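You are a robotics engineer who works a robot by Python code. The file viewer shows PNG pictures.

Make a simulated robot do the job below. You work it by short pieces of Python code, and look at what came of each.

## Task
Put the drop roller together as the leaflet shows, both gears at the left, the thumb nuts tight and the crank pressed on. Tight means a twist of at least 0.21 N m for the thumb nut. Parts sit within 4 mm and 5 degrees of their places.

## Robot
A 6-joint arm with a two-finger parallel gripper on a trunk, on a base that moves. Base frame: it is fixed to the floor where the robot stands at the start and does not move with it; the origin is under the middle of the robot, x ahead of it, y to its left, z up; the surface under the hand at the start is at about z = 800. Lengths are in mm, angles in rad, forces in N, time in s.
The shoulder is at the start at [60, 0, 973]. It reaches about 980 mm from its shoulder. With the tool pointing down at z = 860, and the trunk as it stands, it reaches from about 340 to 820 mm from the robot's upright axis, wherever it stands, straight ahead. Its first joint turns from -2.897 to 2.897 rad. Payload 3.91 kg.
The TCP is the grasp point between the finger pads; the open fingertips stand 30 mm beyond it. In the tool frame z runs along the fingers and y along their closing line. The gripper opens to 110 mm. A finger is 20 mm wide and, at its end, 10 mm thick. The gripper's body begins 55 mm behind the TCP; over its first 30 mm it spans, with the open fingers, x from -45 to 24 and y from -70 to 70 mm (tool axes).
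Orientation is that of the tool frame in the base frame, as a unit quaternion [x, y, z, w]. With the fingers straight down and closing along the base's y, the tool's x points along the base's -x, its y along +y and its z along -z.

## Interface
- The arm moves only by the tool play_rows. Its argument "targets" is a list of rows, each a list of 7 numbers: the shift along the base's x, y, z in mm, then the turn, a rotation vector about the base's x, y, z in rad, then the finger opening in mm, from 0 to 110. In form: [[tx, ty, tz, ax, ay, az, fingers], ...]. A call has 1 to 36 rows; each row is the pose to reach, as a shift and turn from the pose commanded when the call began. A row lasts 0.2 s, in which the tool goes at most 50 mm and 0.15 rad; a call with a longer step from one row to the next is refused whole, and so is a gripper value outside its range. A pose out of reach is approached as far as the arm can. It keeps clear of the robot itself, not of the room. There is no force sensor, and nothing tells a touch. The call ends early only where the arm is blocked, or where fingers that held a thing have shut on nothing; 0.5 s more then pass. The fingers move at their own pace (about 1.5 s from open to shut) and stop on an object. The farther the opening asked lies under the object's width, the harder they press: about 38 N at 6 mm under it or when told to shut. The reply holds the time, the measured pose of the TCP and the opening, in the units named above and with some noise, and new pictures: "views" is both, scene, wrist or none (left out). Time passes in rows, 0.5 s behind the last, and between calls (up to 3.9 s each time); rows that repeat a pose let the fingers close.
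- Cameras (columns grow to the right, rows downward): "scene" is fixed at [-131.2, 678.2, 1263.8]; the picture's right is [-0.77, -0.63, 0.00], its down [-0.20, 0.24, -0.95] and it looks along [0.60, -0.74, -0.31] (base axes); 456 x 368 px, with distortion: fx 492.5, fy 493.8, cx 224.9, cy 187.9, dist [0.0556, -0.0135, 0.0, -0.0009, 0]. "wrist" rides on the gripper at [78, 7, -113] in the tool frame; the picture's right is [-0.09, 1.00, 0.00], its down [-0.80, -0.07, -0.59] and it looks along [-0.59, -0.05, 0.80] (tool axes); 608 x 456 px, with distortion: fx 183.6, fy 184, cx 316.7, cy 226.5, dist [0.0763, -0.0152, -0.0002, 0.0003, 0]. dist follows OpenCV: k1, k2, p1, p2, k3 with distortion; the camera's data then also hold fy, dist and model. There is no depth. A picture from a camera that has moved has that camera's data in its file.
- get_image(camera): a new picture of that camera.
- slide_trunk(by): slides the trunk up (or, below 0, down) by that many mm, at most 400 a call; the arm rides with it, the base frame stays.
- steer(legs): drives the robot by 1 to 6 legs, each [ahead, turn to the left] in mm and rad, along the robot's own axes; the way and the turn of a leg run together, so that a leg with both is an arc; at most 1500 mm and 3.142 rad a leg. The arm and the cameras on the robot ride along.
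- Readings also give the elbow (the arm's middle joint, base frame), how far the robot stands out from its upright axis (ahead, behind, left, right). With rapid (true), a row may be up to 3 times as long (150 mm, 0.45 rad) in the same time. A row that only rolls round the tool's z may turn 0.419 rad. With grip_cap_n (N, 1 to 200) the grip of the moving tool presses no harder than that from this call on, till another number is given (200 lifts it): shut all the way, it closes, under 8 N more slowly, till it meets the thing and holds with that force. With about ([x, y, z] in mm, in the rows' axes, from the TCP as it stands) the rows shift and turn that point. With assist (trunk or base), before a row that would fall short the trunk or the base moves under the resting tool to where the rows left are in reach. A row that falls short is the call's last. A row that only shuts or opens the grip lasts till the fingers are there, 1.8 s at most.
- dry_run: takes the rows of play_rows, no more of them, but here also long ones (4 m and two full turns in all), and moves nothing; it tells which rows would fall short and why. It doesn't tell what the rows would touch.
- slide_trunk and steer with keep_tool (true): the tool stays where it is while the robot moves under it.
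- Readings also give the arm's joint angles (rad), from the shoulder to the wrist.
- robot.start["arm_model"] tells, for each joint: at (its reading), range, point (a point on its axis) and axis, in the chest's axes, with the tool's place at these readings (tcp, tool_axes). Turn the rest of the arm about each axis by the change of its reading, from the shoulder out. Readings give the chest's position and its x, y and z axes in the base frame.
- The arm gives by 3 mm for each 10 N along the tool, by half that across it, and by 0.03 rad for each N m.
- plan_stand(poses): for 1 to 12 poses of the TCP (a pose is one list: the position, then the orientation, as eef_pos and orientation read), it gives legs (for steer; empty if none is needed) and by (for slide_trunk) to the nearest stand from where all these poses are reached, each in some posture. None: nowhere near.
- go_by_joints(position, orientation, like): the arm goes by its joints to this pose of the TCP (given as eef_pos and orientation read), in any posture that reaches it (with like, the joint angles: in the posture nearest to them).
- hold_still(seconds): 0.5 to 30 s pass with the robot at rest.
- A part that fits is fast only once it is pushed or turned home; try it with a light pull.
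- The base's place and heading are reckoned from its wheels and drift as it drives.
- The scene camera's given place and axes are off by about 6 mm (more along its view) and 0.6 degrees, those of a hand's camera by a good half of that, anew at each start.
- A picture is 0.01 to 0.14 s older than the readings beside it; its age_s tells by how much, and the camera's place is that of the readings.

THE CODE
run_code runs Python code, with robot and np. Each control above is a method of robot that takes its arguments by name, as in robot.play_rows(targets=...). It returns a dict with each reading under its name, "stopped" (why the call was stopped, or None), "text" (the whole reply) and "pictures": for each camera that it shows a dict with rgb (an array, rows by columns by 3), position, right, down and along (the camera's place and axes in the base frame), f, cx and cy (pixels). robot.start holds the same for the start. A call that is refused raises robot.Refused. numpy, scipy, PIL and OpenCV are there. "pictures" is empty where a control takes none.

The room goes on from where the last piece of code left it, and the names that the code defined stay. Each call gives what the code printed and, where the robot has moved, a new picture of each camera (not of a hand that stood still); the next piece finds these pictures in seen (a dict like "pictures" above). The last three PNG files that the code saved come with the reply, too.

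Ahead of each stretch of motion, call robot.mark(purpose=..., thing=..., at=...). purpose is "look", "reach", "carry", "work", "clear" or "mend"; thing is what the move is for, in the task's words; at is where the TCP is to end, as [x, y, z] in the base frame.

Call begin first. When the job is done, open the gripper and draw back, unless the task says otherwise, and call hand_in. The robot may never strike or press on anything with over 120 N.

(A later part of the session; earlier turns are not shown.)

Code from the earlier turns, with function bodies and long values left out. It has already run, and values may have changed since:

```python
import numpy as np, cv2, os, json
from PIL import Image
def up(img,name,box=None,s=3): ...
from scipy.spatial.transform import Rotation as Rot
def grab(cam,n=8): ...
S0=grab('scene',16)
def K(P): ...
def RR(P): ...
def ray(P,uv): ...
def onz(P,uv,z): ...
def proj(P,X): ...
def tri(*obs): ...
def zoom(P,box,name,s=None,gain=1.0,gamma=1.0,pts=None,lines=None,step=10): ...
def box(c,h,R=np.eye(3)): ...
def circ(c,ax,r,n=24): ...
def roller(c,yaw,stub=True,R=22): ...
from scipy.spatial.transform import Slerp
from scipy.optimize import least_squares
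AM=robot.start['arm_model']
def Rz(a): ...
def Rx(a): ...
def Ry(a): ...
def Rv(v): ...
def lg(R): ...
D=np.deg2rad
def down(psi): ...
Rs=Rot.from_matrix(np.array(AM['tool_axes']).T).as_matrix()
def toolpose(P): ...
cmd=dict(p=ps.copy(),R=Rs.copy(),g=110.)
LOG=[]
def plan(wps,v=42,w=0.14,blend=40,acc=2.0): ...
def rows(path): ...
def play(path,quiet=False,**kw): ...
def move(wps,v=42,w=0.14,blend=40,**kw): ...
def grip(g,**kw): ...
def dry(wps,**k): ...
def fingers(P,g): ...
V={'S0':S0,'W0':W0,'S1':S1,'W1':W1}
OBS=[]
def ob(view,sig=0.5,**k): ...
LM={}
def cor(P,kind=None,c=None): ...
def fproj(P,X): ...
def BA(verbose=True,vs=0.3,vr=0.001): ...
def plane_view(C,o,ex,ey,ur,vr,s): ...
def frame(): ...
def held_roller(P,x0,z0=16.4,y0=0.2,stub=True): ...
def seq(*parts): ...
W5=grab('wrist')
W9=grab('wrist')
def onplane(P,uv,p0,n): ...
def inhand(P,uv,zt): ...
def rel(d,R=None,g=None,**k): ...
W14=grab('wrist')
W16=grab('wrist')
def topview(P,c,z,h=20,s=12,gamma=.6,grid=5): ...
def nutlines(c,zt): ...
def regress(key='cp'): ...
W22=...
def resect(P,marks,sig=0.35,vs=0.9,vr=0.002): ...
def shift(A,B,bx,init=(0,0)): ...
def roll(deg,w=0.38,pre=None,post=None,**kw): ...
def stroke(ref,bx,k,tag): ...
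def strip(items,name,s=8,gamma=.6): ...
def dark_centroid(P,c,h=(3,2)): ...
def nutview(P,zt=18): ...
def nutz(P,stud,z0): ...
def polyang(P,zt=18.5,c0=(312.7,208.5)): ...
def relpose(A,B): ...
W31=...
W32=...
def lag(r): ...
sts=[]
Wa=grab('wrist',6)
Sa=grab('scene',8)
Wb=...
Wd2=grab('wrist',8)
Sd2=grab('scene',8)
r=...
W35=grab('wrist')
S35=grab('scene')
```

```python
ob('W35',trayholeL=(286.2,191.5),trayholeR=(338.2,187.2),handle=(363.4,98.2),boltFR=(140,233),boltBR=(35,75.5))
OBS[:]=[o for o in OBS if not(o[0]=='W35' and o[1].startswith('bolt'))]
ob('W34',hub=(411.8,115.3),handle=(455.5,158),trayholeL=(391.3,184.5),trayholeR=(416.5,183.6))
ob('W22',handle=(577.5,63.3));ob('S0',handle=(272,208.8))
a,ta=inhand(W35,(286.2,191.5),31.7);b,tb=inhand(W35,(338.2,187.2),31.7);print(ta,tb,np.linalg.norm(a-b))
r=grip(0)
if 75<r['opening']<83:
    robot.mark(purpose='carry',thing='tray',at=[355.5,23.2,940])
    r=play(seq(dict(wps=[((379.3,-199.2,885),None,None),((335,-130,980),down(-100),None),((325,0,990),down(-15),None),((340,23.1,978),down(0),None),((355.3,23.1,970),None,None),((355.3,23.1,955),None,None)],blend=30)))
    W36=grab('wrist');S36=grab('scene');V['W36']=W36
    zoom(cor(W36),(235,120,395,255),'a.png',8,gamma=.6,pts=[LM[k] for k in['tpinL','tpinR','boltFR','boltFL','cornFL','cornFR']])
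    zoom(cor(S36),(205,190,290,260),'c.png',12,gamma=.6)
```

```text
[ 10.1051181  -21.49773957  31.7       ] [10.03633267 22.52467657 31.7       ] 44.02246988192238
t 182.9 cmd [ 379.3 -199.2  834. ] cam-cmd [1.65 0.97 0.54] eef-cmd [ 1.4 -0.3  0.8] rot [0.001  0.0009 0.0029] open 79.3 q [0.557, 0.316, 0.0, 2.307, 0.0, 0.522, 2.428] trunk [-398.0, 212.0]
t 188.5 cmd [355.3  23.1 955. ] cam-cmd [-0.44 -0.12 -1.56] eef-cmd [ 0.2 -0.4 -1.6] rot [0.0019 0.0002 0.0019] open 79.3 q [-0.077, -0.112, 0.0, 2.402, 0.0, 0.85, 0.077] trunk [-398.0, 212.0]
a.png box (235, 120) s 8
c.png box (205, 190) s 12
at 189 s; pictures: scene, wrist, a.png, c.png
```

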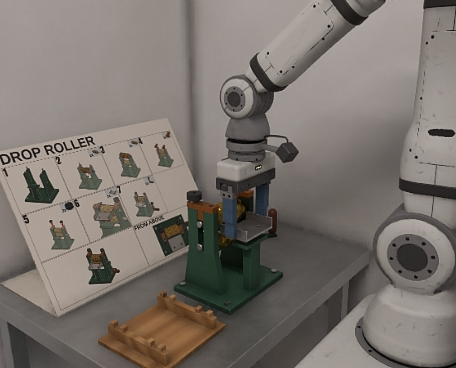

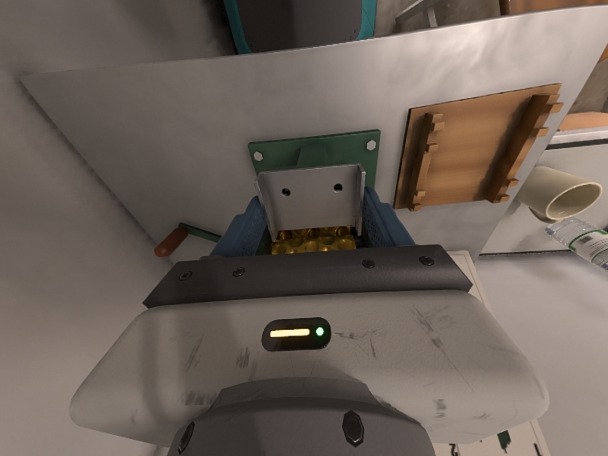

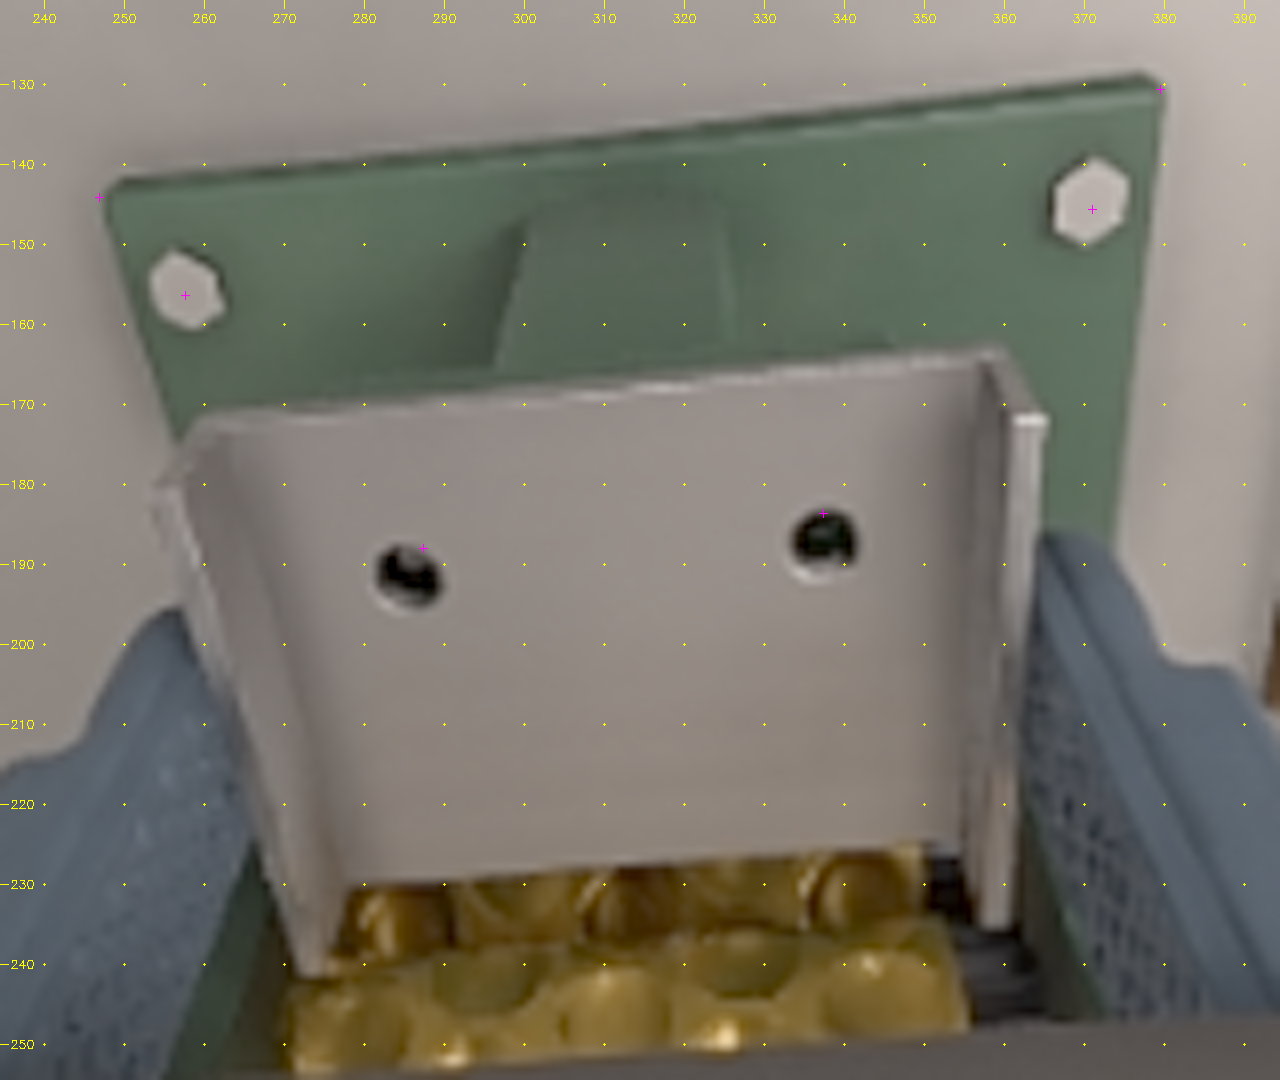

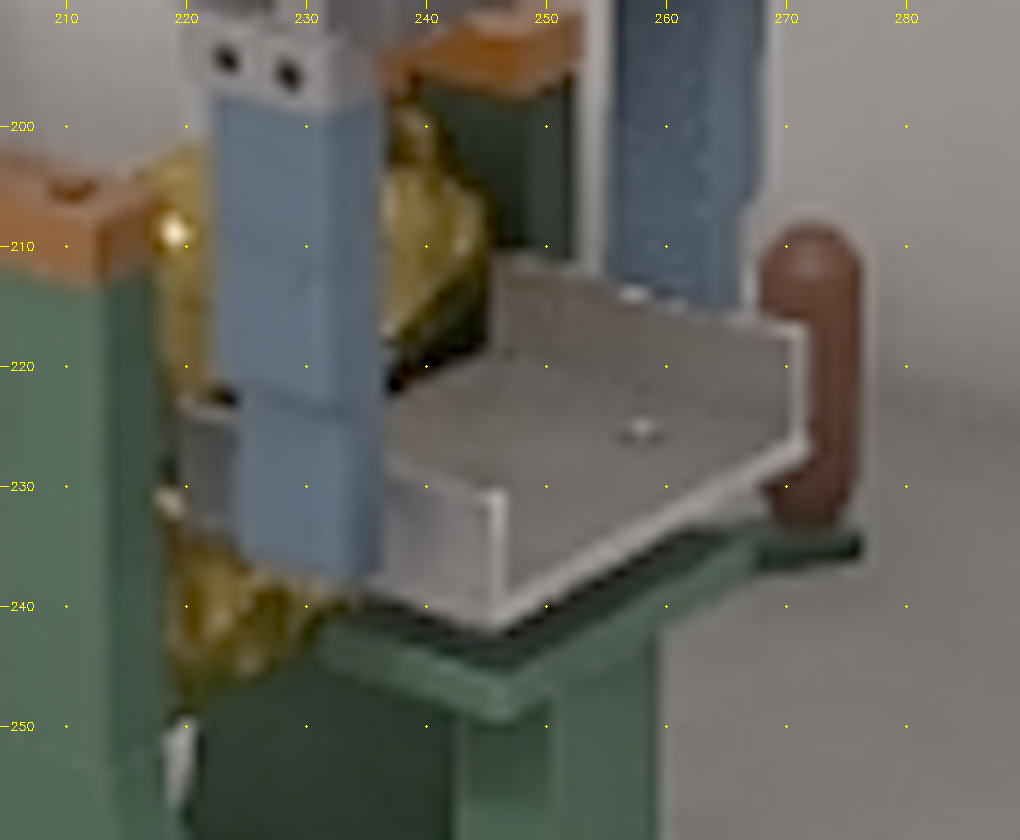

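```python
mk=dict(boltFR=(257.8,155.7),boltFL=(370.8,144.6))
ob('W36',**mk)
BA(False,vs=0.8,vr=0.002)
Q=resect(W36,mk);print(toolpose(Q)[0])
a,ta=inhand(Q,(285.5,191.7),31.7);b,tb=inhand(Q,(337.5,187.6),31.7);print(a,b,LM['tpinR'],LM['tpinL'],LM['hub'],LM['handle'])
d=((LM['tpinR']+LM['tpinL'])/2-(a+b)/2)[:2];print(d)
if np.abs(d).max()<1.5:
    d*=0.7;x,y=cmd['p'][:2]+d
    r=move([((x,y,953.5),None,None),((x,y,945),None,None)],v=3,blend=1)
    if r['tp'][2]-945<2.2:
        r=move([((x,y,939),None,None)],v=3)
    W37=grab('wrist');S37=grab('scene')
    zoom(cor(W37),(245,150,385,255),'a.png',8,gamma=.6)
    zoom(cor(S37),(205,190,290,260),'c.png',12,gamma=.6)
```

```text
W [ 3.4178e+00 -5.8220e-01  8.0030e-01  5.0000e-03  8.0000e-04 -1.8000e-03] +- [0.2761 0.3629 0.6094 0.0016 0.0015 0.0014] 
S [-3.2589e+00 -4.2378e+00 -1.8413e+00  4.5000e-03 -3.6000e-03 -1.4900e-02] fg [-0.48  0.62  0.  ] cost 35.1 252
res [-0.1 -0.   0.1  0.1] d [ 2.500e-03  6.434e-01 -5.060e-02  7.000e-04  2.000e-04 -3.000e-04]
[355.42919171  22.91040398 953.92406729]
[3.45504585e+02 8.34452001e-01 9.22175618e+02] [345.68249151  44.89655024 922.26142084] [344.94719253   1.66985892 914.50749111] [344.71314926  45.54083624 914.6723807 ] [ 493.03195689 -156.1976471   818.62614402] [ 455.94666864 -213.19251817  864.78549007]
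[-0.76336748  0.73984646]
t 189.8 cmd [354.8  23.6 945. ] cam-cmd [0.64 0.52 1.22] eef-cmd [-0.3 -0.7  1. ] rot [ 0.0023  0.0005 -0.0003] open 79.3 q [-0.08, -0.098, 0.0, 2.416, -0.002, 0.826, 0.082] trunk [-398.0, 212.0]
t 190.9 cmd [354.8  23.6 939. ] cam-cmd [0.51 1.21 3.05] eef-cmd [1.1 0.6 3.4] rot [-0.0005 -0.001  -0.0004] open 79.3 q [-0.08, -0.089, 0.0, 2.419, -0.002, 0.812, 0.082] trunk [-398.0, 212.0]
a.png box (245, 150) s 8
c.png box (205, 190) s 12
at 191 s; pictures: scene, wrist, a.png, c.png
```

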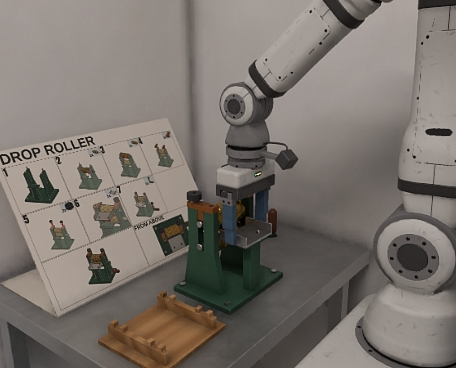

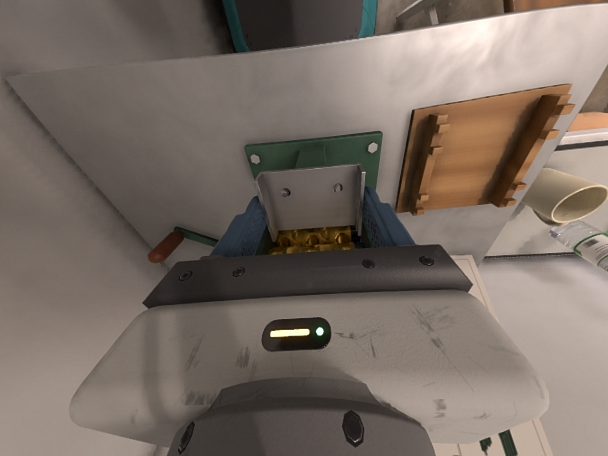

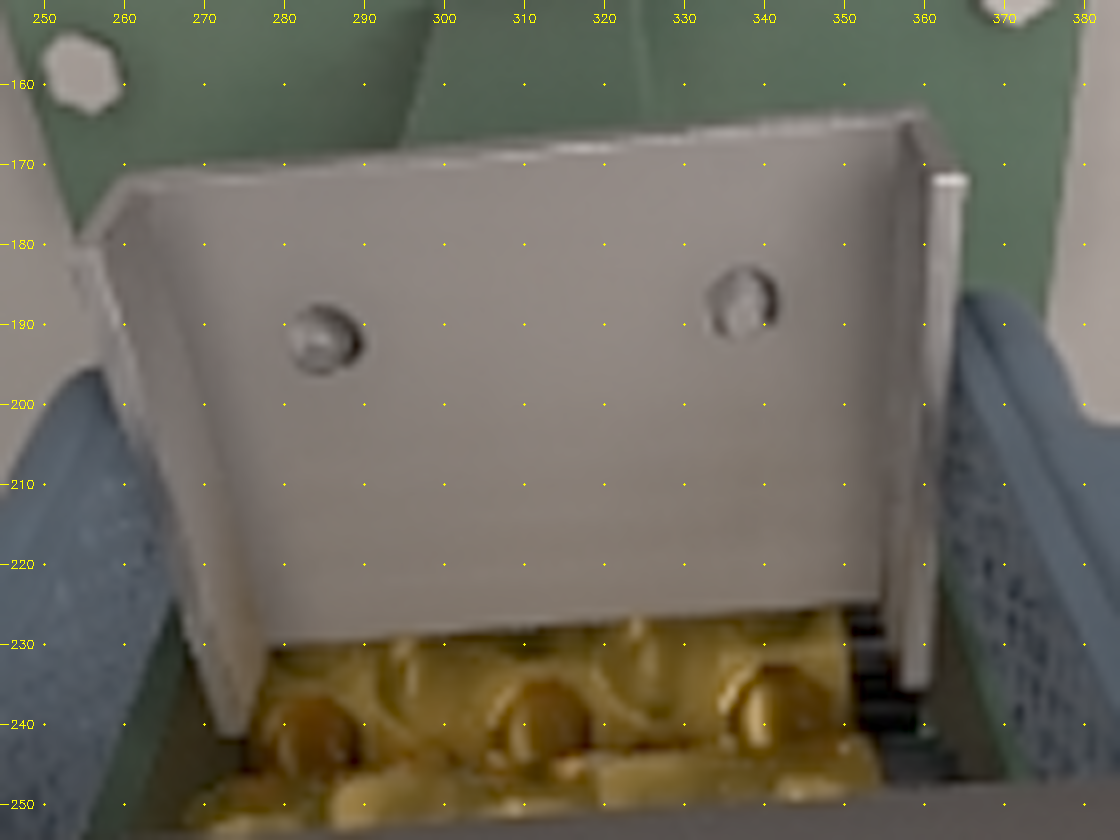

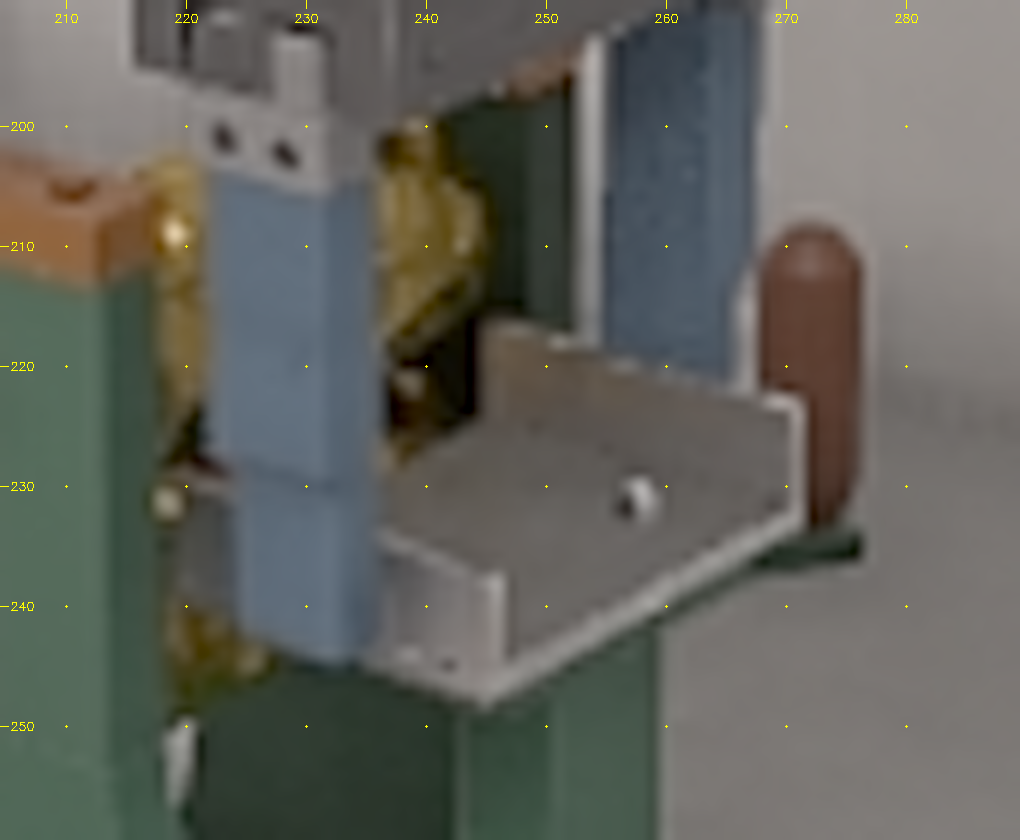

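```python
ZTAB=799.3
hub=LM['hub'].copy();hd=LM['handle'].copy();u=(hd-hub)*[1,1,0];print(np.linalg.norm(u));u/=np.linalg.norm(u);ez=np.array([0,0,1.]);w=np.cross(ez,u)
Rc0=np.c_[u,w,ez];pc0=np.array([hub[0],hub[1],ZTAB])   # crank frame: x to handle, z along bore, origin at inner face
def cranklines(p,R,hr=12.3):
    L=[circ(p+R@[0,0,z],R[:,2],r) for z,r in[(0,hr),(19.3,hr),(19.3,6.3),(0,6.3)]]
    L+=[circ(p+R@[68,0,z],R[:,2],r) for z,r in[(15,10),(60,10),(65.5,5.7)]]
    return L+box(p+R@[40,0,3.2],(35,8,3.2),R)
def multi(items,name):
    ims=[]
    for P,X,h,L in items:
        C=cor(P);q=proj(C,X)[0];b=(q[0]-h,q[1]-h,q[0]+h,q[1]+h)
        import io,contextlib
        with contextlib.redirect_stdout(io.StringIO()): zoom(C,b,'/tmp/t.png',int(np.ceil(250/h)),gamma=.6,lines=L)
        ims.append(cv2.resize(np.array(Image.open('/tmp/t.png')),(480,480),interpolation=cv2.INTER_AREA))
    while len(ims)%3: ims.append(ims[0]*0)
    Image.fromarray(np.vstack([np.hstack(ims[i:i+3]) for i in range(0,len(ims),3)])).save(name)
L=cranklines(pc0,Rc0)
multi([(W9,hub,30,L),(W22,hub,35,L),(Wd2,hub+u*30,45,L),(W31,hub+u*20,45,L),(W14,hub,30,L),(S0,hd-[0,0,35],20,L)],'a.png')
SE=np.array([412.6,-61,892.4])
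def stublines(SE): return [circ(SE+[0,d,0],(0,1,0),r) for d,r in[(0,4.8),(2,6),(19.3,6),(19.3,9.7),(23,9.7)]]
L=stublines(SE)
multi([(P,SE+[0,10,0],22,L) for P in(W5,W14,W16,W31,W32)]+[(S35,SE+[0,146,0],12,[circ(SE+[0,146.5,0],(0,1,0),6)])],'b.png')
```

```text
67.99804359140617
at 191 s; pictures: a.png, t.png, b.png
```

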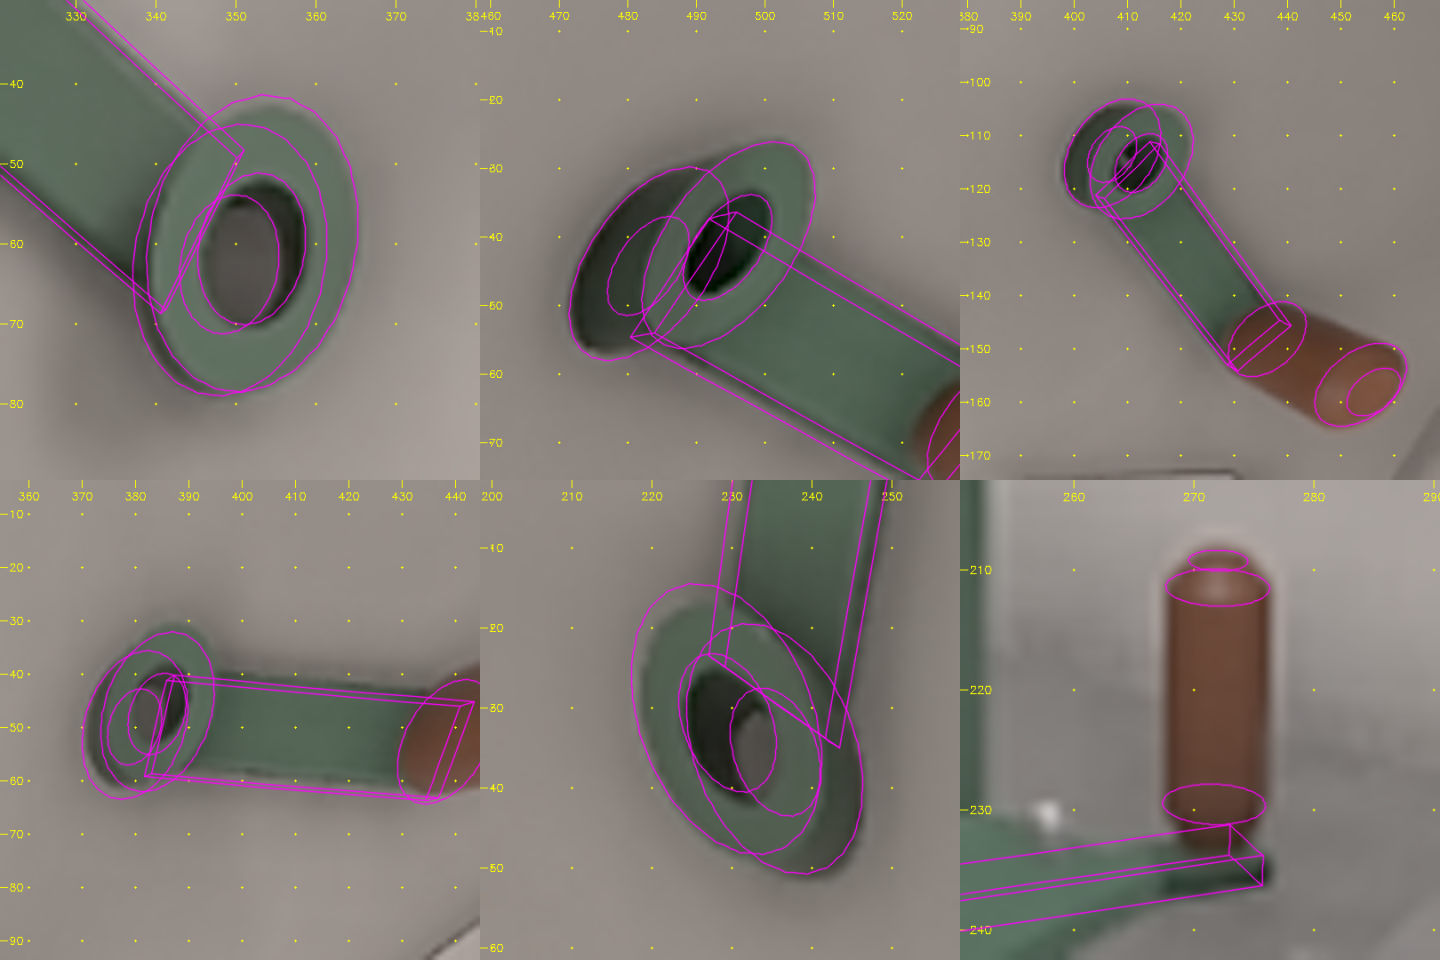

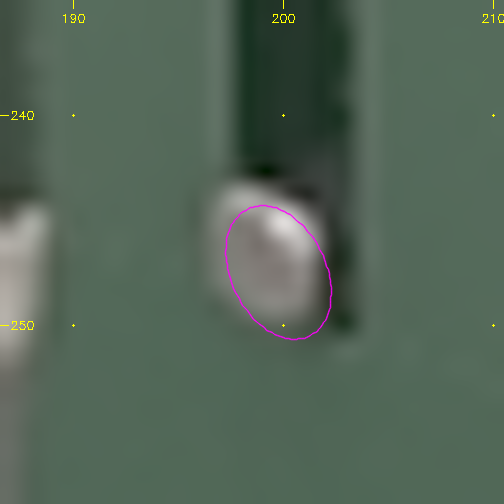

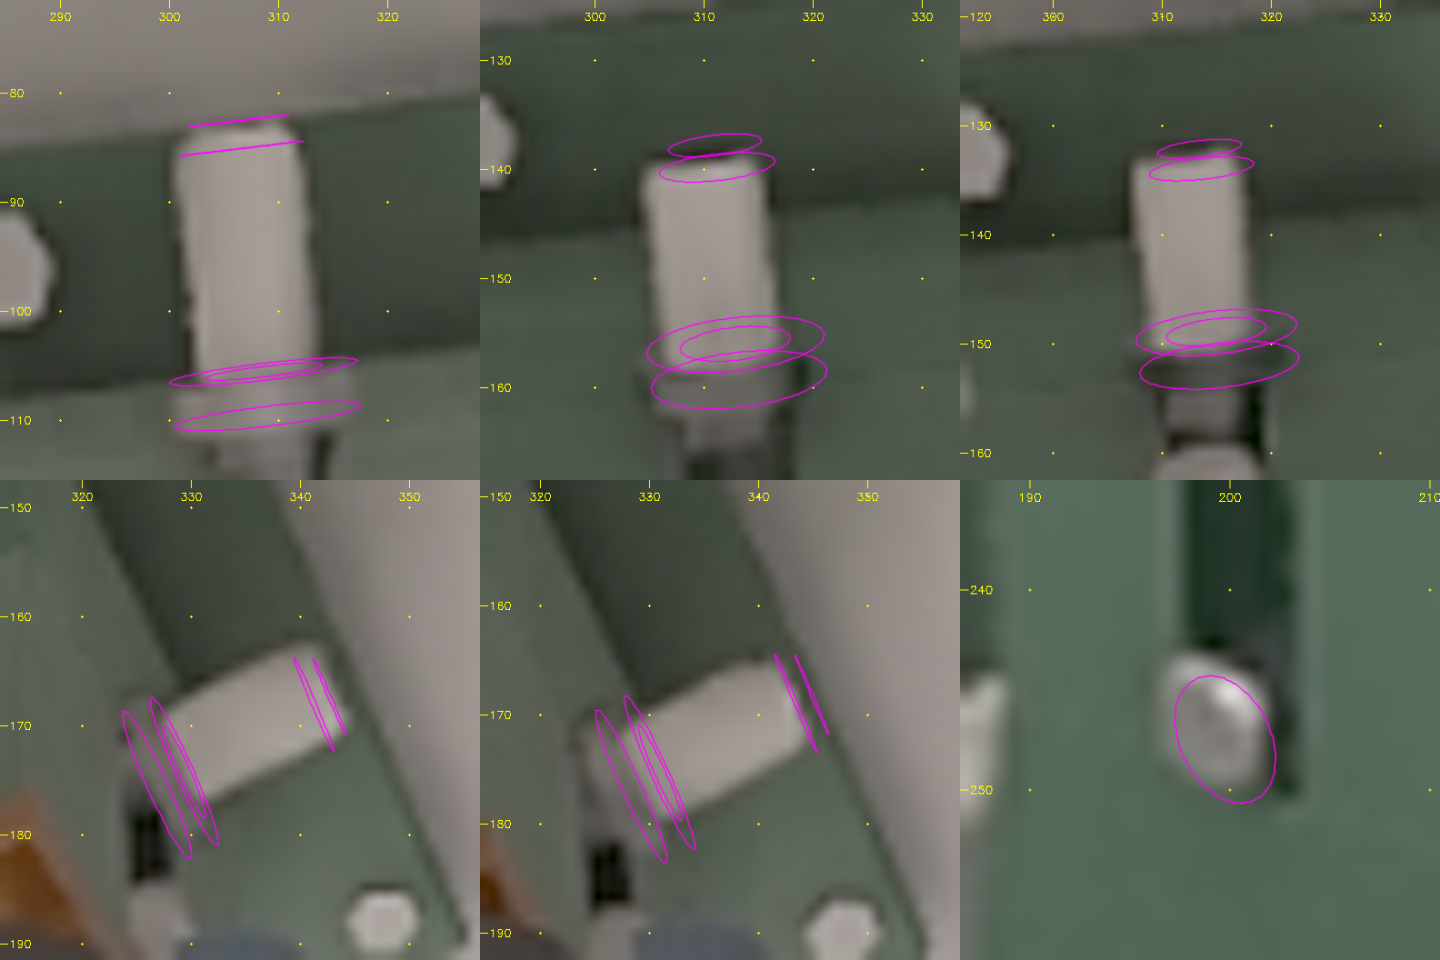

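```python
AP=np.array(AM['point']);AX=np.array(AM['axis']);AT=np.array(AM['at']);RNG=np.array(AM['range']);JI=[0,1,3,4,5,6]
CH=np.array([0,0,972.5])
def FK(q,ch=None):
    ch=CH if ch is None else ch
    R=np.eye(3);t=np.zeros(3);P=[]
    for i in range(7):
        P.append(R@AP[i]+t+ch)
        if i==2: continue
        Ri=Rv(AX[i]/np.linalg.norm(AX[i])*(q[i]-AT[i]));t=R@(AP[i]-Ri@AP[i])+t;R=R@Ri
    return R@np.array(AM['tcp'])+t+ch,R@Rs,np.array(P)
def IK(p,R,q0,ch=None):
    def f(x):
        q=np.zeros(7);q[JI]=x;a,b,_=FK(q,ch);return np.r_[(a-p)/200,lg(b@R.T)]
    s=least_squares(f,np.array(q0)[JI],method='lm');q=np.zeros(7);q[JI]=s.x;return q,np.abs(s.fun).max()
print(FK(LOG[-1]['joint angles'])[0],LOG[-1]['tp'],LOG[-1]['chest position'])
def boxpts(lo,hi,st=8):
    g=np.stack(np.meshgrid(*[np.linspace(a,b,max(2,int((b-a)/st)+1)) for a,b in zip(lo,hi)]),-1).reshape(-1,3)
    return g[(np.isclose(g,lo)|np.isclose(g,hi)).any(1)]
BODY=np.vstack([boxpts((-24,-55,-96),(24,55,-55)),boxpts((-45,-15,-100),(-24,15,-57))])
def robot_parts(p,R,g,P):
    F=np.vstack([boxpts((-10,g/2,3),(10,g/2+10,30),5),boxpts((-10,g/2,-55),(10,g/2+15,3),5)]);F=np.vstack([F,F*[1,-1,1]])
    T=lambda X:p+np.atleast_2d(X)@R.T
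    return dict(fing=(T(F),0),body=(T(BODY),0),cam=(T([84,7,-122]),24),flange=(T([[0,0,-z] for z in range(115,200,15)]),36),wrist=(P[5:6],48),fore=(np.linspace(P[5],P[4],14),42),upper=(np.vstack([np.linspace(P[4],P[3],5),np.linspace(P[3],P[1],8)]),62))
def sdbox(X,lo,hi):
    c=(np.array(lo)+hi)/2;h=(np.array(hi)-lo)/2;q=np.abs(X-c)-h;return np.linalg.norm(np.maximum(q,0),axis=1)+np.minimum(q.max(1),0)
RL=np.array([[.866,0,-.5],[0,1,0],[.5,0,.866]])
ENV=dict(wall=lambda X:X[:,1]+286,table=lambda X:sdbox(X,(245,-286,700),(800,320,799.3)),leaf=lambda X:sdbox((X-[550,0,802])@RL.T,(0,-130,-5),(30,295,305)),
 base=lambda X:sdbox(X,(328,-61,799),(464,108,815)),cheekR=lambda X:np.minimum(sdbox(X,(381,-43,799),(447,-14,990)),sdbox(X,(370,-36,799),(455,-21,850))),cheekL=lambda X:sdbox(X,(375,61,799),(450,90,990)),
 roll=lambda X:sdbox(X,(390,-22,870),(436,68,962)),stub=lambda X:sdbox(X,(406,-61,886),(420,-35,900)),tray=lambda X:sdbox(X,(326,-17,799),(386,64,927)),
 handle=lambda X:sdbox(X,(446,-223,799),(466,-203,866)))
def clear(p,R,g,P,skip=(),extra=None):
    parts=robot_parts(p,R,g,P)
    if extra is not None: parts['crank']=(p+extra@R.T,0)
    return sorted((round(float((f(X)-r).min()),1),a,b) for a,(X,r) in parts.items() for b,f in ENV.items() if (a,b) not in skip and b not in skip)
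def graspT(beta,az,zlow=801.5,over=2):
    b=D(beta);l=np.array([np.cos(D(az)),np.sin(D(az)),0])
    tz=-np.cos(b)*ez-np.sin(b)*l;tx=np.sin(b)*ez-np.cos(b)*l;R=np.c_[tx,np.cross(tz,tx),tz]
    corner=np.array([hub[0],hub[1],zlow])-l*over
    return corner-R@[-10,0,30],R
Rc1=np.c_[[0,0,-1.],[1.,0,0],[0,-1.,0]]
def toolfor(pc,Rc,pg,Rg): M=Rc@Rc0.T;return pc+M@(pg-pc0),M@Rg
for beta in(46,50,54):
  for az in(72,77,82,87):
    pg,Rg=graspT(beta,az);q,e=IK(pg,Rg,[0,0.3,0,1.8,1,1.2,2]);c=clear(pg,Rg,40,FK(q)[2],skip=[('fing','table')])
    pt,Rt=toolfor(np.array([413,-66,893]),Rc1,pg,Rg);q2,e2=IK(pt,Rt,[0.5,0.1,0,2,-1,1,-1]);c2=clear(pt,Rt,25,FK(q2)[2],skip=[('fing','stub')])
    print(beta,az,q.round(2),c[:3],'\n      ',q2.round(2),c2[:2])
```

```text
[355.44189964  23.42034993 942.1409554 ] [355.27754216  24.82876259 942.05175215] [-1.0, 0.2, 972.9]
46 72 [ 3.15 -2.52  0.    1.99  1.8   2.36 -2.4 ] [(-107.2, 'upper', 'table'), (-87.2, 'fore', 'table'), (-47.3, 'fore', 'base')] 
       [ 0.65  0.32  0.    2.25  0.83  1.11 -2.93] [(-0.6, 'wrist', 'wall'), (5.4, 'fore', 'wall')]
46 77 [ 3.14 -2.54  0.    2.04  1.84  2.33 -2.44] [(-110.2, 'upper', 'table'), (-90.2, 'fore', 'table'), (-45.0, 'fore', 'base')] 
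       [ 0.67  0.31  0.    2.29  0.9   1.1  -3.05] [(-0.6, 'wrist', 'wall'), (5.4, 'fore', 'wall')]
46 82 [ 3.14 -2.56  0.    2.08  1.88  2.3  -2.49] [(-110.2, 'upper', 'table'), (-90.2, 'fore', 'table'), (-42.8, 'fore', 'base')] 
       [ 0.7   0.31  0.    2.32  0.97  1.09 -3.17] [(-0.6, 'wrist', 'wall'), (5.4, 'fore', 'wall')]
46 87 [ 3.13 -2.58  0.    2.13  1.92  2.27 -2.54] [(-107.4, 'upper', 'table'), (-87.4, 'fore', 'table'), (-41.9, 'fore', 'base')] 
       [ 0.72  0.31  0.    2.35  1.03  1.09 -3.3 ] [(-0.6, 'wrist', 'wall'), (5.4, 'fore', 'wall')]
50 72 [-0.01  0.66  0.    1.98  2.2  -1.11  2.61] [(6.4, 'body', 'leaf'), (23.8, 'body', 'cheekR'), (26.7, 'fing', 'leaf')] 
       [ 0.63  0.28  0.    2.28  0.82  1.05 -2.89] [(11.1, 'wrist', 'wall'), (17.1, 'fore', 'wall')]
50 77 [ 3.12 -2.56  0.    2.03  1.78  2.28 -2.44] [(-105.0, 'upper', 'table'), (-85.0, 'fore', 'table'), (-47.2, 'fore', 'base')] 
       [ 0.66  0.27  0.    2.31  0.89  1.03 -3.02] [(11.1, 'wrist', 'wall'), (17.1, 'fore', 'wall')]
50 82 [ 3.11 -2.58  0.    2.07  1.83  2.25 -2.49] [(-101.9, 'upper', 'table'), (-84.5, 'fore', 'table'), (-49.3, 'fore', 'base')] 
       [ 0.68  0.27  0.    2.35  0.97  1.02 -3.15] [(11.1, 'wrist', 'wall'), (17.1, 'fore', 'wall')]
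50 87 [ 3.11 -2.6   0.    2.12  1.87  2.22 -2.53] [(-98.9, 'upper', 'table'), (-87.3, 'fore', 'table'), (-48.6, 'fore', 'base')] 
       [ 0.7   0.26  0.    2.38  1.05  1.02 -3.29] [(11.1, 'wrist', 'wall'), (17.1, 'fore', 'wall')]
54 72 [-0.03  0.69  0.    1.97  2.17 -1.17  2.65] [(3.0, 'body', 'leaf'), (20.4, 'body', 'cheekR'), (24.6, 'fing', 'leaf')] 
       [ 0.61  0.24  0.    2.3   0.8   0.99 -2.86] [(23.6, 'wrist', 'wall'), (25.2, 'fing', 'cheekR')]
54 77 [-0.05  0.67  0.    2.02  2.1  -1.12  2.65] [(7.4, 'body', 'leaf'), (14.9, 'body', 'cheekR'), (25.0, 'body', 'table')] 
       [ 0.64  0.23  0.    2.34  0.89  0.97 -2.99] [(23.6, 'wrist', 'wall'), (25.2, 'fing', 'cheekR')]
54 82 [ 3.09 -2.6   0.    2.07  1.78  2.19 -2.48] [(-93.3, 'upper', 'table'), (-90.0, 'fore', 'table'), (-42.5, 'fore', 'base')] 
       [ 0.66  0.22  0.    2.37  0.97  0.95 -3.13] [(23.6, 'wrist', 'wall'), (25.2, 'fing', 'cheekR')]
54 87 [ 3.08 -2.63  0.    2.12  1.82  2.16 -2.52] [(-90.1, 'upper', 'table'), (-86.9, 'fore', 'table'), (-44.5, 'fore', 'base')] 
       [ 0.69  0.22  0.    2.41  1.06  0.95 -3.27] [(23.6, 'wrist', 'wall'), (25.2, 'fing', 'cheekR')]
at 191 s; pictures: none, as the robot has not moved
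```

```python
for dz in(0,120,-80):
 ch=CH+[0,0,dz];print('dz',dz)
 for beta in(49,51,53):
  for az in(72,75,78):
    pg,Rg=graspT(beta,az,over=3);q,e=IK(pg,Rg,[0,0.6,0,2,-1,1.1,-.5],ch);c=clear(pg,Rg,38,FK(q,ch)[2],skip=[('fing','table')])
    pt,Rt=toolfor(np.array([413,-64,893]),Rc1,pg,Rg);q2,e2=IK(pt,Rt,[0.6,0.3,0,2.3,.8,1,-2.8],ch);c2=clear(pt,Rt,25,FK(q2,ch)[2],skip=[('fing','stub')])
    pt,Rt=toolfor(np.array([413,-34,893]),Rc1,pg,Rg);q3,e2=IK(pt,Rt,q2,ch)
    print(beta,az,q[3:].round(2),c[:3],'|',q2[3:].round(2),q3[3:].round(2),c2[:1])
```

```text
dz 0
49 72 [ 1.98 -0.94  1.1  -0.54] [(7.6, 'body', 'leaf'), (23.8, 'body', 'cheekR'), (28.4, 'fing', 'leaf')] | [ 2.27  0.83  1.06 -2.9 ] [ 2.32  0.88  1.02 -2.89] [(10.1, 'wrist', 'wall')]
49 75 [ 2.01 -0.98  1.07 -0.55] [(9.9, 'body', 'leaf'), (18.8, 'body', 'cheekR'), (27.5, 'fore', 'cheekR')] | [ 2.3   0.87  1.05 -2.98] [ 2.35  0.92  1.01 -2.97] [(10.1, 'wrist', 'wall')]
49 78 [ 2.04 -1.02  1.04 -0.54] [(12.4, 'body', 'leaf'), (13.6, 'body', 'cheekR'), (21.5, 'fore', 'cheekR')] | [ 2.32  0.91  1.04 -3.06] [ 2.37  0.97  1.   -3.05] [(10.1, 'wrist', 'wall')]
51 72 [ 1.98 -0.95  1.12 -0.52] [(5.9, 'body', 'leaf'), (23.7, 'body', 'cheekR'), (27.3, 'fing', 'leaf')] | [ 2.28  0.82  1.03 -2.89] [ 2.33  0.87  0.99 -2.87] [(16.2, 'wrist', 'wall')]
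51 75 [ 2.01 -0.99  1.1  -0.52] [(8.3, 'body', 'leaf'), (18.8, 'body', 'cheekR'), (27.9, 'fing', 'leaf')] | [ 2.31  0.87  1.02 -2.96] [ 2.36  0.92  0.98 -2.95] [(16.2, 'wrist', 'wall')]
51 78 [ 2.04 -1.04  1.07 -0.52] [(10.9, 'body', 'leaf'), (13.8, 'body', 'cheekR'), (22.9, 'fore', 'cheekR')] | [ 2.33  0.91  1.01 -3.04] [ 2.38  0.97  0.97 -3.03] [(16.2, 'wrist', 'wall')]
53 72 [ 1.97 -0.97  1.15 -0.51] [(4.2, 'body', 'leaf'), (21.6, 'body', 'cheekR'), (26.3, 'fing', 'leaf')] | [ 2.29  0.81  1.   -2.87] [ 2.34  0.86  0.96 -2.85] [(22.4, 'wrist', 'wall')]
53 75 [ 2.   -1.01  1.13 -0.5 ] [(6.6, 'body', 'leaf'), (18.3, 'body', 'cheekR'), (26.6, 'body', 'table')] | [ 2.32  0.86  0.99 -2.94] [ 2.37  0.91  0.95 -2.93] [(22.4, 'wrist', 'wall')]
53 78 [ 2.03 -1.05  1.1  -0.5 ] [(9.3, 'body', 'leaf'), (13.6, 'body', 'cheekR'), (23.7, 'fore', 'cheekR')] | [ 2.34  0.91  0.98 -3.03] [ 2.39  0.96  0.94 -3.02] [(22.4, 'wrist', 'wall')]
dz 120
49 72 [ 1.93 -1.04  0.98 -0.34] [(7.6, 'body', 'leaf'), (23.8, 'body', 'cheekR'), (28.4, 'fing', 'leaf')] | [ 2.29  1.01  0.87 -3.21] [ 2.35  1.09  0.84 -3.24] [(10.1, 'wrist', 'wall')]
49 75 [ 1.95 -1.09  0.96 -0.33] [(9.9, 'body', 'leaf'), (18.8, 'body', 'cheekR'), (28.9, 'fing', 'leaf')] | [ 2.31  1.06  0.86 -3.31] [ 2.37  1.15  0.84 -3.34] [(10.1, 'wrist', 'wall')]
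49 78 [ 1.98 -1.15  0.94 -0.31] [(12.4, 'body', 'leaf'), (13.6, 'body', 'cheekR'), (29.3, 'fing', 'leaf')] | [ 2.33  1.12  0.87 -3.4 ] [ 2.38  1.21  0.84 -3.44] [(10.1, 'wrist', 'wall')]
51 72 [ 1.92 -1.05  1.01 -0.33] [(5.9, 'body', 'leaf'), (23.7, 'body', 'cheekR'), (27.3, 'fing', 'leaf')] | [ 2.31  1.02  0.83 -3.21] [ 2.36  1.1   0.8  -3.24] [(16.2, 'wrist', 'wall')]
51 75 [ 1.94 -1.1   0.99 -0.31] [(8.3, 'body', 'leaf'), (18.8, 'body', 'cheekR'), (27.9, 'fing', 'leaf')] | [ 2.33  1.08  0.83 -3.31] [ 2.38  1.16  0.8  -3.34] [(16.2, 'wrist', 'wall')]
51 78 [ 1.97 -1.15  0.97 -0.3 ] [(10.9, 'body', 'leaf'), (13.8, 'body', 'cheekR'), (28.4, 'fing', 'leaf')] | [ 2.35  1.13  0.83 -3.4 ] [ 2.4   1.23  0.81 -3.44] [(16.2, 'wrist', 'wall')]
53 72 [ 1.9  -1.05  1.05 -0.31] [(4.2, 'body', 'leaf'), (21.6, 'body', 'cheekR'), (26.3, 'fing', 'leaf')] | [ 2.33  1.03  0.8  -3.21] [ 2.37  1.11  0.77 -3.23] [(22.4, 'wrist', 'wall')]
53 75 [ 1.93 -1.11  1.03 -0.3 ] [(6.6, 'body', 'leaf'), (18.3, 'body', 'cheekR'), (26.6, 'body', 'table')] | [ 2.35  1.09  0.79 -3.31] [ 2.4   1.18  0.77 -3.34] [(22.4, 'wrist', 'wall')]
53 78 [ 1.96 -1.16  1.01 -0.28] [(9.3, 'body', 'leaf'), (13.6, 'body', 'cheekR'), (26.6, 'body', 'table')] | [ 2.37  1.15  0.8  -3.41] [ 2.42  1.25  0.77 -3.44] [(22.4, 'wrist', 'wall')]
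dz -80
49 72 [ 1.97 -0.87  1.2  -0.69] [(7.6, 'body', 'leaf'), (19.9, 'fore', 'cheekR'), (23.8, 'body', 'cheekR')] | [ 2.2   0.75  1.23 -2.72] [ 2.25  0.79  1.19 -2.7 ] [(10.1, 'wrist', 'wall')]
49 75 [ 2.   -0.91  1.17 -0.7 ] [(9.9, 'body', 'leaf'), (15.1, 'fore', 'cheekR'), (18.8, 'body', 'cheekR')] | [ 2.22  0.79  1.21 -2.79] [ 2.27  0.83  1.17 -2.76] [(10.1, 'wrist', 'wall')]
49 78 [ 2.02 -0.94  1.14 -0.71] [(10.8, 'fore', 'cheekR'), (12.4, 'body', 'leaf'), (13.6, 'body', 'cheekR')] | [ 2.24  0.83  1.2  -2.85] [ 2.29  0.86  1.15 -2.83] [(10.1, 'wrist', 'wall')]
51 72 [ 1.96 -0.89  1.23 -0.67] [(5.9, 'body', 'leaf'), (20.3, 'fore', 'cheekR'), (23.7, 'body', 'cheekR')] | [ 2.21  0.74  1.2  -2.7 ] [ 2.25  0.77  1.16 -2.67] [(16.2, 'wrist', 'wall')]
51 75 [ 1.99 -0.93  1.2  -0.68] [(8.3, 'body', 'leaf'), (15.5, 'fore', 'cheekR'), (18.8, 'body', 'cheekR')] | [ 2.23  0.78  1.18 -2.77] [ 2.28  0.81  1.14 -2.74] [(16.2, 'wrist', 'wall')]
51 78 [ 2.02 -0.96  1.17 -0.69] [(10.9, 'body', 'leaf'), (10.9, 'fore', 'cheekR'), (13.8, 'body', 'cheekR')] | [ 2.25  0.82  1.17 -2.83] [ 2.3   0.85  1.12 -2.81] [(16.2, 'wrist', 'wall')]
53 72 [ 1.96 -0.91  1.25 -0.65] [(4.2, 'body', 'leaf'), (20.1, 'fore', 'cheekR'), (21.6, 'body', 'cheekR')] | [ 2.21  0.73  1.17 -2.68] [ 2.26  0.76  1.13 -2.65] [(22.4, 'wrist', 'wall')]
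53 75 [ 1.99 -0.95  1.22 -0.66] [(6.6, 'body', 'leaf'), (16.7, 'fore', 'cheekR'), (18.3, 'body', 'cheekR')] | [ 2.24  0.77  1.15 -2.75] [ 2.28  0.8   1.11 -2.71] [(22.4, 'wrist', 'wall')]
53 78 [ 2.02 -0.98  1.19 -0.66] [(9.3, 'body', 'leaf'), (12.0, 'fore', 'cheekR'), (13.6, 'body', 'cheekR')] | [ 2.26  0.81  1.13 -2.81] [ 2.31  0.84  1.09 -2.78] [(22.4, 'wrist', 'wall')]
at 191 s; pictures: none, as the robot has not moved
```

```python
pg,Rg=graspT(49.5,74,over=3);print(pg,Rg.T@(hub-[0,0,9.6]-pg))
CR=np.vstack([boxpts((-12.3,-12.3,0),(12.3,12.3,19.3),5),boxpts((0,-8,0),(76,8,6.4),5),boxpts((58,-10,6),(78,10,66),5)]);CRt=(pc0+CR@Rc0.T-pg)@Rg
def simulate(path,q0,skip=(),extra=None,every=2):
    q=np.array(q0)
    for i,(p,R,g) in enumerate(path):
        q,e=IK(p,R,q);c=clear(p,R,max(g,25),FK(q)[2],skip,extra)
        if i%every==0 or i==len(path)-1 or c[0][0]<8: print(i,p.round(0),q.round(2),c[:2])
    return q
OFF=np.array([-0.7,-0.4,-0.3])
up1=[((354.8,23.6,1030),None,None)]
reachw=[((430,-110,1040),Slerp([0,1],Rot.from_matrix([cmd['R'],Rg]))(0.55).as_matrix(),60),(pg+OFF+[12,0,175],Rg,38),(pg+OFF+[4,0,45],Rg,38)]
pathA=seq(92,up1,dict(wps=reachw,blend=50),dict(wps=[(pg+OFF,Rg,38)],v=12))
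q=simulate(pathA,LOG[-1]['joint angles'],skip=[('fing','table'),('fing','tray')])
pt,Rt=toolfor(np.array([413,-65,893]),Rc1,pg,Rg);print(pt)
sl=Slerp([0,1],Rot.from_matrix([Rg,Rt]))
carryw=[(pg+OFF+[2,0,50],Rg,None),((485,-140,925),sl(0.3).as_matrix(),None),((450,-112,935),sl(0.75).as_matrix(),None),(pt+OFF,Rt,None)]
save=dict(cmd);cmd.update(p=pg+OFF,R=Rg,g=0);pathB=plan(carryw,v=25,w=0.11,blend=25);cmd.update(save)
q=simulate(pathB,q,skip=['handle',('fing','table'),('crank','table')],extra=CRt,every=1)
full=pathA[::2]+[pathA[-1]]+pathB[::2]+[pathB[-1],(pt+[0,35,0],Rt,0)]
print(len(full),robot.dry_run(targets=rows(full))['text'])
```

```text
[ 496.70281208 -143.39585367  828.58750111] [-6.22541934e+00 -3.66521733e-16  2.28309426e+01]
0 [355.  24. 939.] [-0.08 -0.08  0.    2.43 -0.    0.8   0.08] [(4.0, 'body', 'cheekL'), (4.6, 'body', 'cheekR')]
2 [355.  24. 969.] [-0.08 -0.14  0.    2.38 -0.    0.9   0.08] [(10.2, 'fing', 'cheekL'), (16.2, 'fing', 'cheekR')]
4 [ 355.   24. 1022.] [-0.08 -0.21  0.    2.28 -0.    1.07  0.08] [(10.5, 'fing', 'cheekL'), (16.4, 'fing', 'cheekR')]
6 [ 358.   18. 1030.] [-0.07 -0.2   0.    2.25 -0.01  1.11  0.05] [(13.1, 'fing', 'cheekL'), (16.3, 'fing', 'cheekR')]
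8 [ 380.  -21. 1033.] [-0.01 -0.09  0.    2.15 -0.12  1.21 -0.16] [(24.6, 'fing', 'cheekR'), (35.1, 'fing', 'cheekL')]
10 [ 405.  -66. 1037.] [ 0.04  0.02  0.    2.04 -0.27  1.3  -0.38] [(9.2, 'fing', 'cheekR'), (38.0, 'fing', 'roll')]
12 [ 431. -106. 1037.] [ 0.06  0.12  0.    1.96 -0.44  1.35 -0.57] [(40.2, 'fing', 'cheekR'), (71.6, 'fing', 'roll')]
14 [ 462. -124. 1025.] [ 0.03  0.22  0.    1.91 -0.6   1.36 -0.71] [(56.4, 'fing', 'cheekR'), (58.1, 'body', 'cheekR')]
16 [ 494. -138. 1009.] [-0.    0.32  0.    1.88 -0.77  1.35 -0.83] [(46.3, 'body', 'cheekR'), (66.3, 'fing', 'cheekR')]
18 [ 505. -144.  957.] [-0.01  0.42  0.    1.93 -0.87  1.27 -0.8 ] [(29.0, 'body', 'cheekR'), (57.5, 'body', 'roll')]
20 [ 501. -144.  884.] [-0.01  0.54  0.    1.98 -0.92  1.16 -0.65] [(24.4, 'body', 'cheekR'), (32.9, 'body', 'leaf')]
22 [ 500. -144.  870.] [-0.01  0.56  0.    1.99 -0.93  1.14 -0.63] [(23.5, 'body', 'cheekR'), (27.0, 'body', 'leaf')]
24 [ 498. -144.  851.] [-0.01  0.6   0.    2.   -0.95  1.11 -0.58] [(18.7, 'body', 'leaf'), (21.8, 'body', 'cheekR')]
26 [ 496. -144.  831.] [-0.01  0.64  0.    2.   -0.97  1.09 -0.54] [(10.3, 'body', 'leaf'), (20.1, 'body', 'cheekR')]
27 [ 496. -144.  828.] [-0.01  0.65  0.    2.   -0.97  1.08 -0.54] [(9.2, 'body', 'leaf'), (19.9, 'body', 'cheekR')]
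[409.09491293 -94.28750111 905.73229704]
0 [ 496. -144.  834.] [-0.01  0.63  0.    2.   -0.96  1.09 -0.55] [(11.9, 'body', 'leaf'), (20.1, 'body', 'cheekR')]
1 [ 497. -144.  852.] [-0.01  0.6   0.    2.   -0.95  1.11 -0.59] [(20.1, 'body', 'leaf'), (20.8, 'body', 'cheekR')]
2 [ 497. -144.  873.] [-0.01  0.56  0.    2.   -0.93  1.14 -0.63] [(20.9, 'body', 'cheekR'), (30.4, 'body', 'leaf')]
3 [ 496. -143.  887.] [ 0.01  0.49  0.    2.02 -0.88  1.08 -0.71] [(17.1, 'body', 'cheekR'), (36.1, 'flange', 'cheekR')]
4 [ 493. -142.  897.] [ 0.04  0.43  0.    2.04 -0.82  1.   -0.81] [(13.9, 'body', 'cheekR'), (31.0, 'flange', 'cheekR')]
5 [ 490. -141.  907.] [ 0.07  0.37  0.    2.06 -0.74  0.94 -0.92] [(16.7, 'body', 'cheekR'), (30.8, 'flange', 'cheekR')]
6 [ 487. -141.  916.] [ 0.11  0.32  0.    2.07 -0.64  0.88 -1.05] [(23.6, 'body', 'cheekR'), (35.2, 'flange', 'cheekR')]
7 [ 484. -139.  923.] [ 0.15  0.27  0.    2.08 -0.53  0.82 -1.19] [(32.5, 'body', 'cheekR'), (41.5, 'flange', 'cheekR')]
8 [ 480. -136.  927.] [ 0.19  0.24  0.    2.1  -0.4   0.77 -1.34] [(33.4, 'body', 'cheekR'), (46.5, 'flange', 'cheekR')]
9 [ 475. -132.  928.] [ 0.23  0.21  0.    2.12 -0.25  0.74 -1.51] [(32.6, 'body', 'cheekR'), (51.2, 'flange', 'cheekR')]
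10 [ 470. -128.  929.] [ 0.27  0.19  0.    2.14 -0.1   0.72 -1.69] [(33.7, 'body', 'cheekR'), (56.8, 'flange', 'cheekR')]
11 [ 465. -124.  931.] [ 0.32  0.17  0.    2.15  0.07  0.71 -1.88] [(35.6, 'body', 'cheekR'), (53.5, 'cam', 'wall')]
12 [ 460. -120.  932.] [ 0.37  0.17  0.    2.16  0.23  0.73 -2.06] [(37.8, 'body', 'cheekR'), (45.7, 'cam', 'wall')]
13 [ 455. -116.  934.] [ 0.41  0.16  0.    2.17  0.37  0.77 -2.23] [(38.8, 'cam', 'wall'), (40.7, 'body', 'cheekR')]
14 [ 449. -112.  933.] [ 0.46  0.17  0.    2.19  0.5   0.82 -2.39] [(33.2, 'cam', 'wall'), (34.2, 'fing', 'stub')]
15 [ 440. -108.  928.] [ 0.51  0.18  0.    2.22  0.62  0.87 -2.55] [(25.7, 'fing', 'stub'), (26.0, 'crank', 'stub')]
16 [ 429. -103.  920.] [ 0.56  0.21  0.    2.24  0.72  0.92 -2.7 ] [(15.9, 'crank', 'stub'), (19.0, 'fing', 'stub')]
17 [419. -99. 913.] [ 0.6   0.24  0.    2.27  0.8   0.98 -2.83] [(9.9, 'crank', 'stub'), (12.7, 'fing', 'stub')]
18 [411. -96. 907.] [ 0.63  0.27  0.    2.29  0.84  1.03 -2.92] [(5.6, 'crank', 'stub'), (8.1, 'crank', 'base')]
19 [408. -95. 905.] [ 0.65  0.28  0.    2.29  0.85  1.05 -2.95] [(4.4, 'crank', 'stub'), (4.7, 'crank', 'base')]
27 every row is in reach
at 191 s; pictures: scene, wrist
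```

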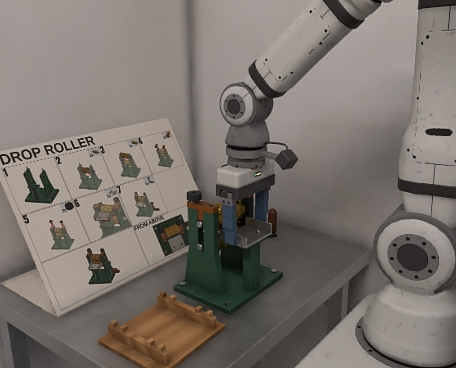

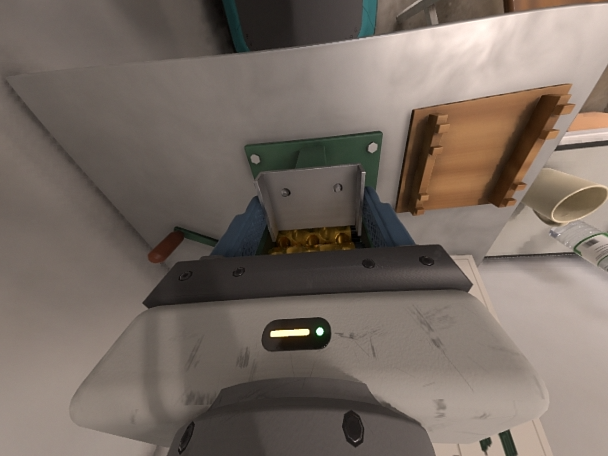

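```python
pg,Rg=graspT(49.5,74,over=2)
robot.mark(purpose='clear',thing='tray',at=[354.8,23.6,1030])
r=play(seq(92,up1))
W38=grab('wrist');S38=grab('scene')
robot.mark(purpose='reach',thing='crank',at=[float(x) for x in pg])
reachw=[((422,-115,1052),Slerp([0,1],Rot.from_matrix([cmd['R'],Rg]))(0.55).as_matrix(),60),(pg+OFF+[12,0,175],Rg,38),(pg+OFF+[3,0,35],Rg,38)]
r=play(seq(dict(wps=reachw,blend=50)))
W39=grab('wrist');S39=grab('scene');V['W39']=W39
zoom(cor(W39),(250,130,400,255),'a.png',8,gamma=.6,lines=cranklines(pc0,Rc0))
zoom(S38,(175,160,290,270),'c.png',9,gamma=.6)
```

```text
t 192.7 cmd [ 354.8   23.6 1030. ] cam-cmd [ 0.44 -0.3  -1.06] eef-cmd [ 0.2  0.8 -0.5] rot [-0.0021 -0.0033  0.0003] open 91.6 q [-0.082, -0.22, 0.0, 2.271, 0.0, 1.089, 0.084] trunk [-398.0, 212.0]
t 196.6 cmd [ 499.3 -142.8  863.3] cam-cmd [ 0.48 -0.79  1.02] eef-cmd [-0.7 -0.9  1. ] rot [-0.0024 -0.001   0.0023] open 39.4 q [-0.012, 0.576, 0.0, 1.998, -0.942, 1.126, -0.604] trunk [-398.0, 212.0]
a.png box (250, 130) s 8
c.png box (175, 160) s 9
at 197 s; pictures: scene, wrist, a.png, c.png
```

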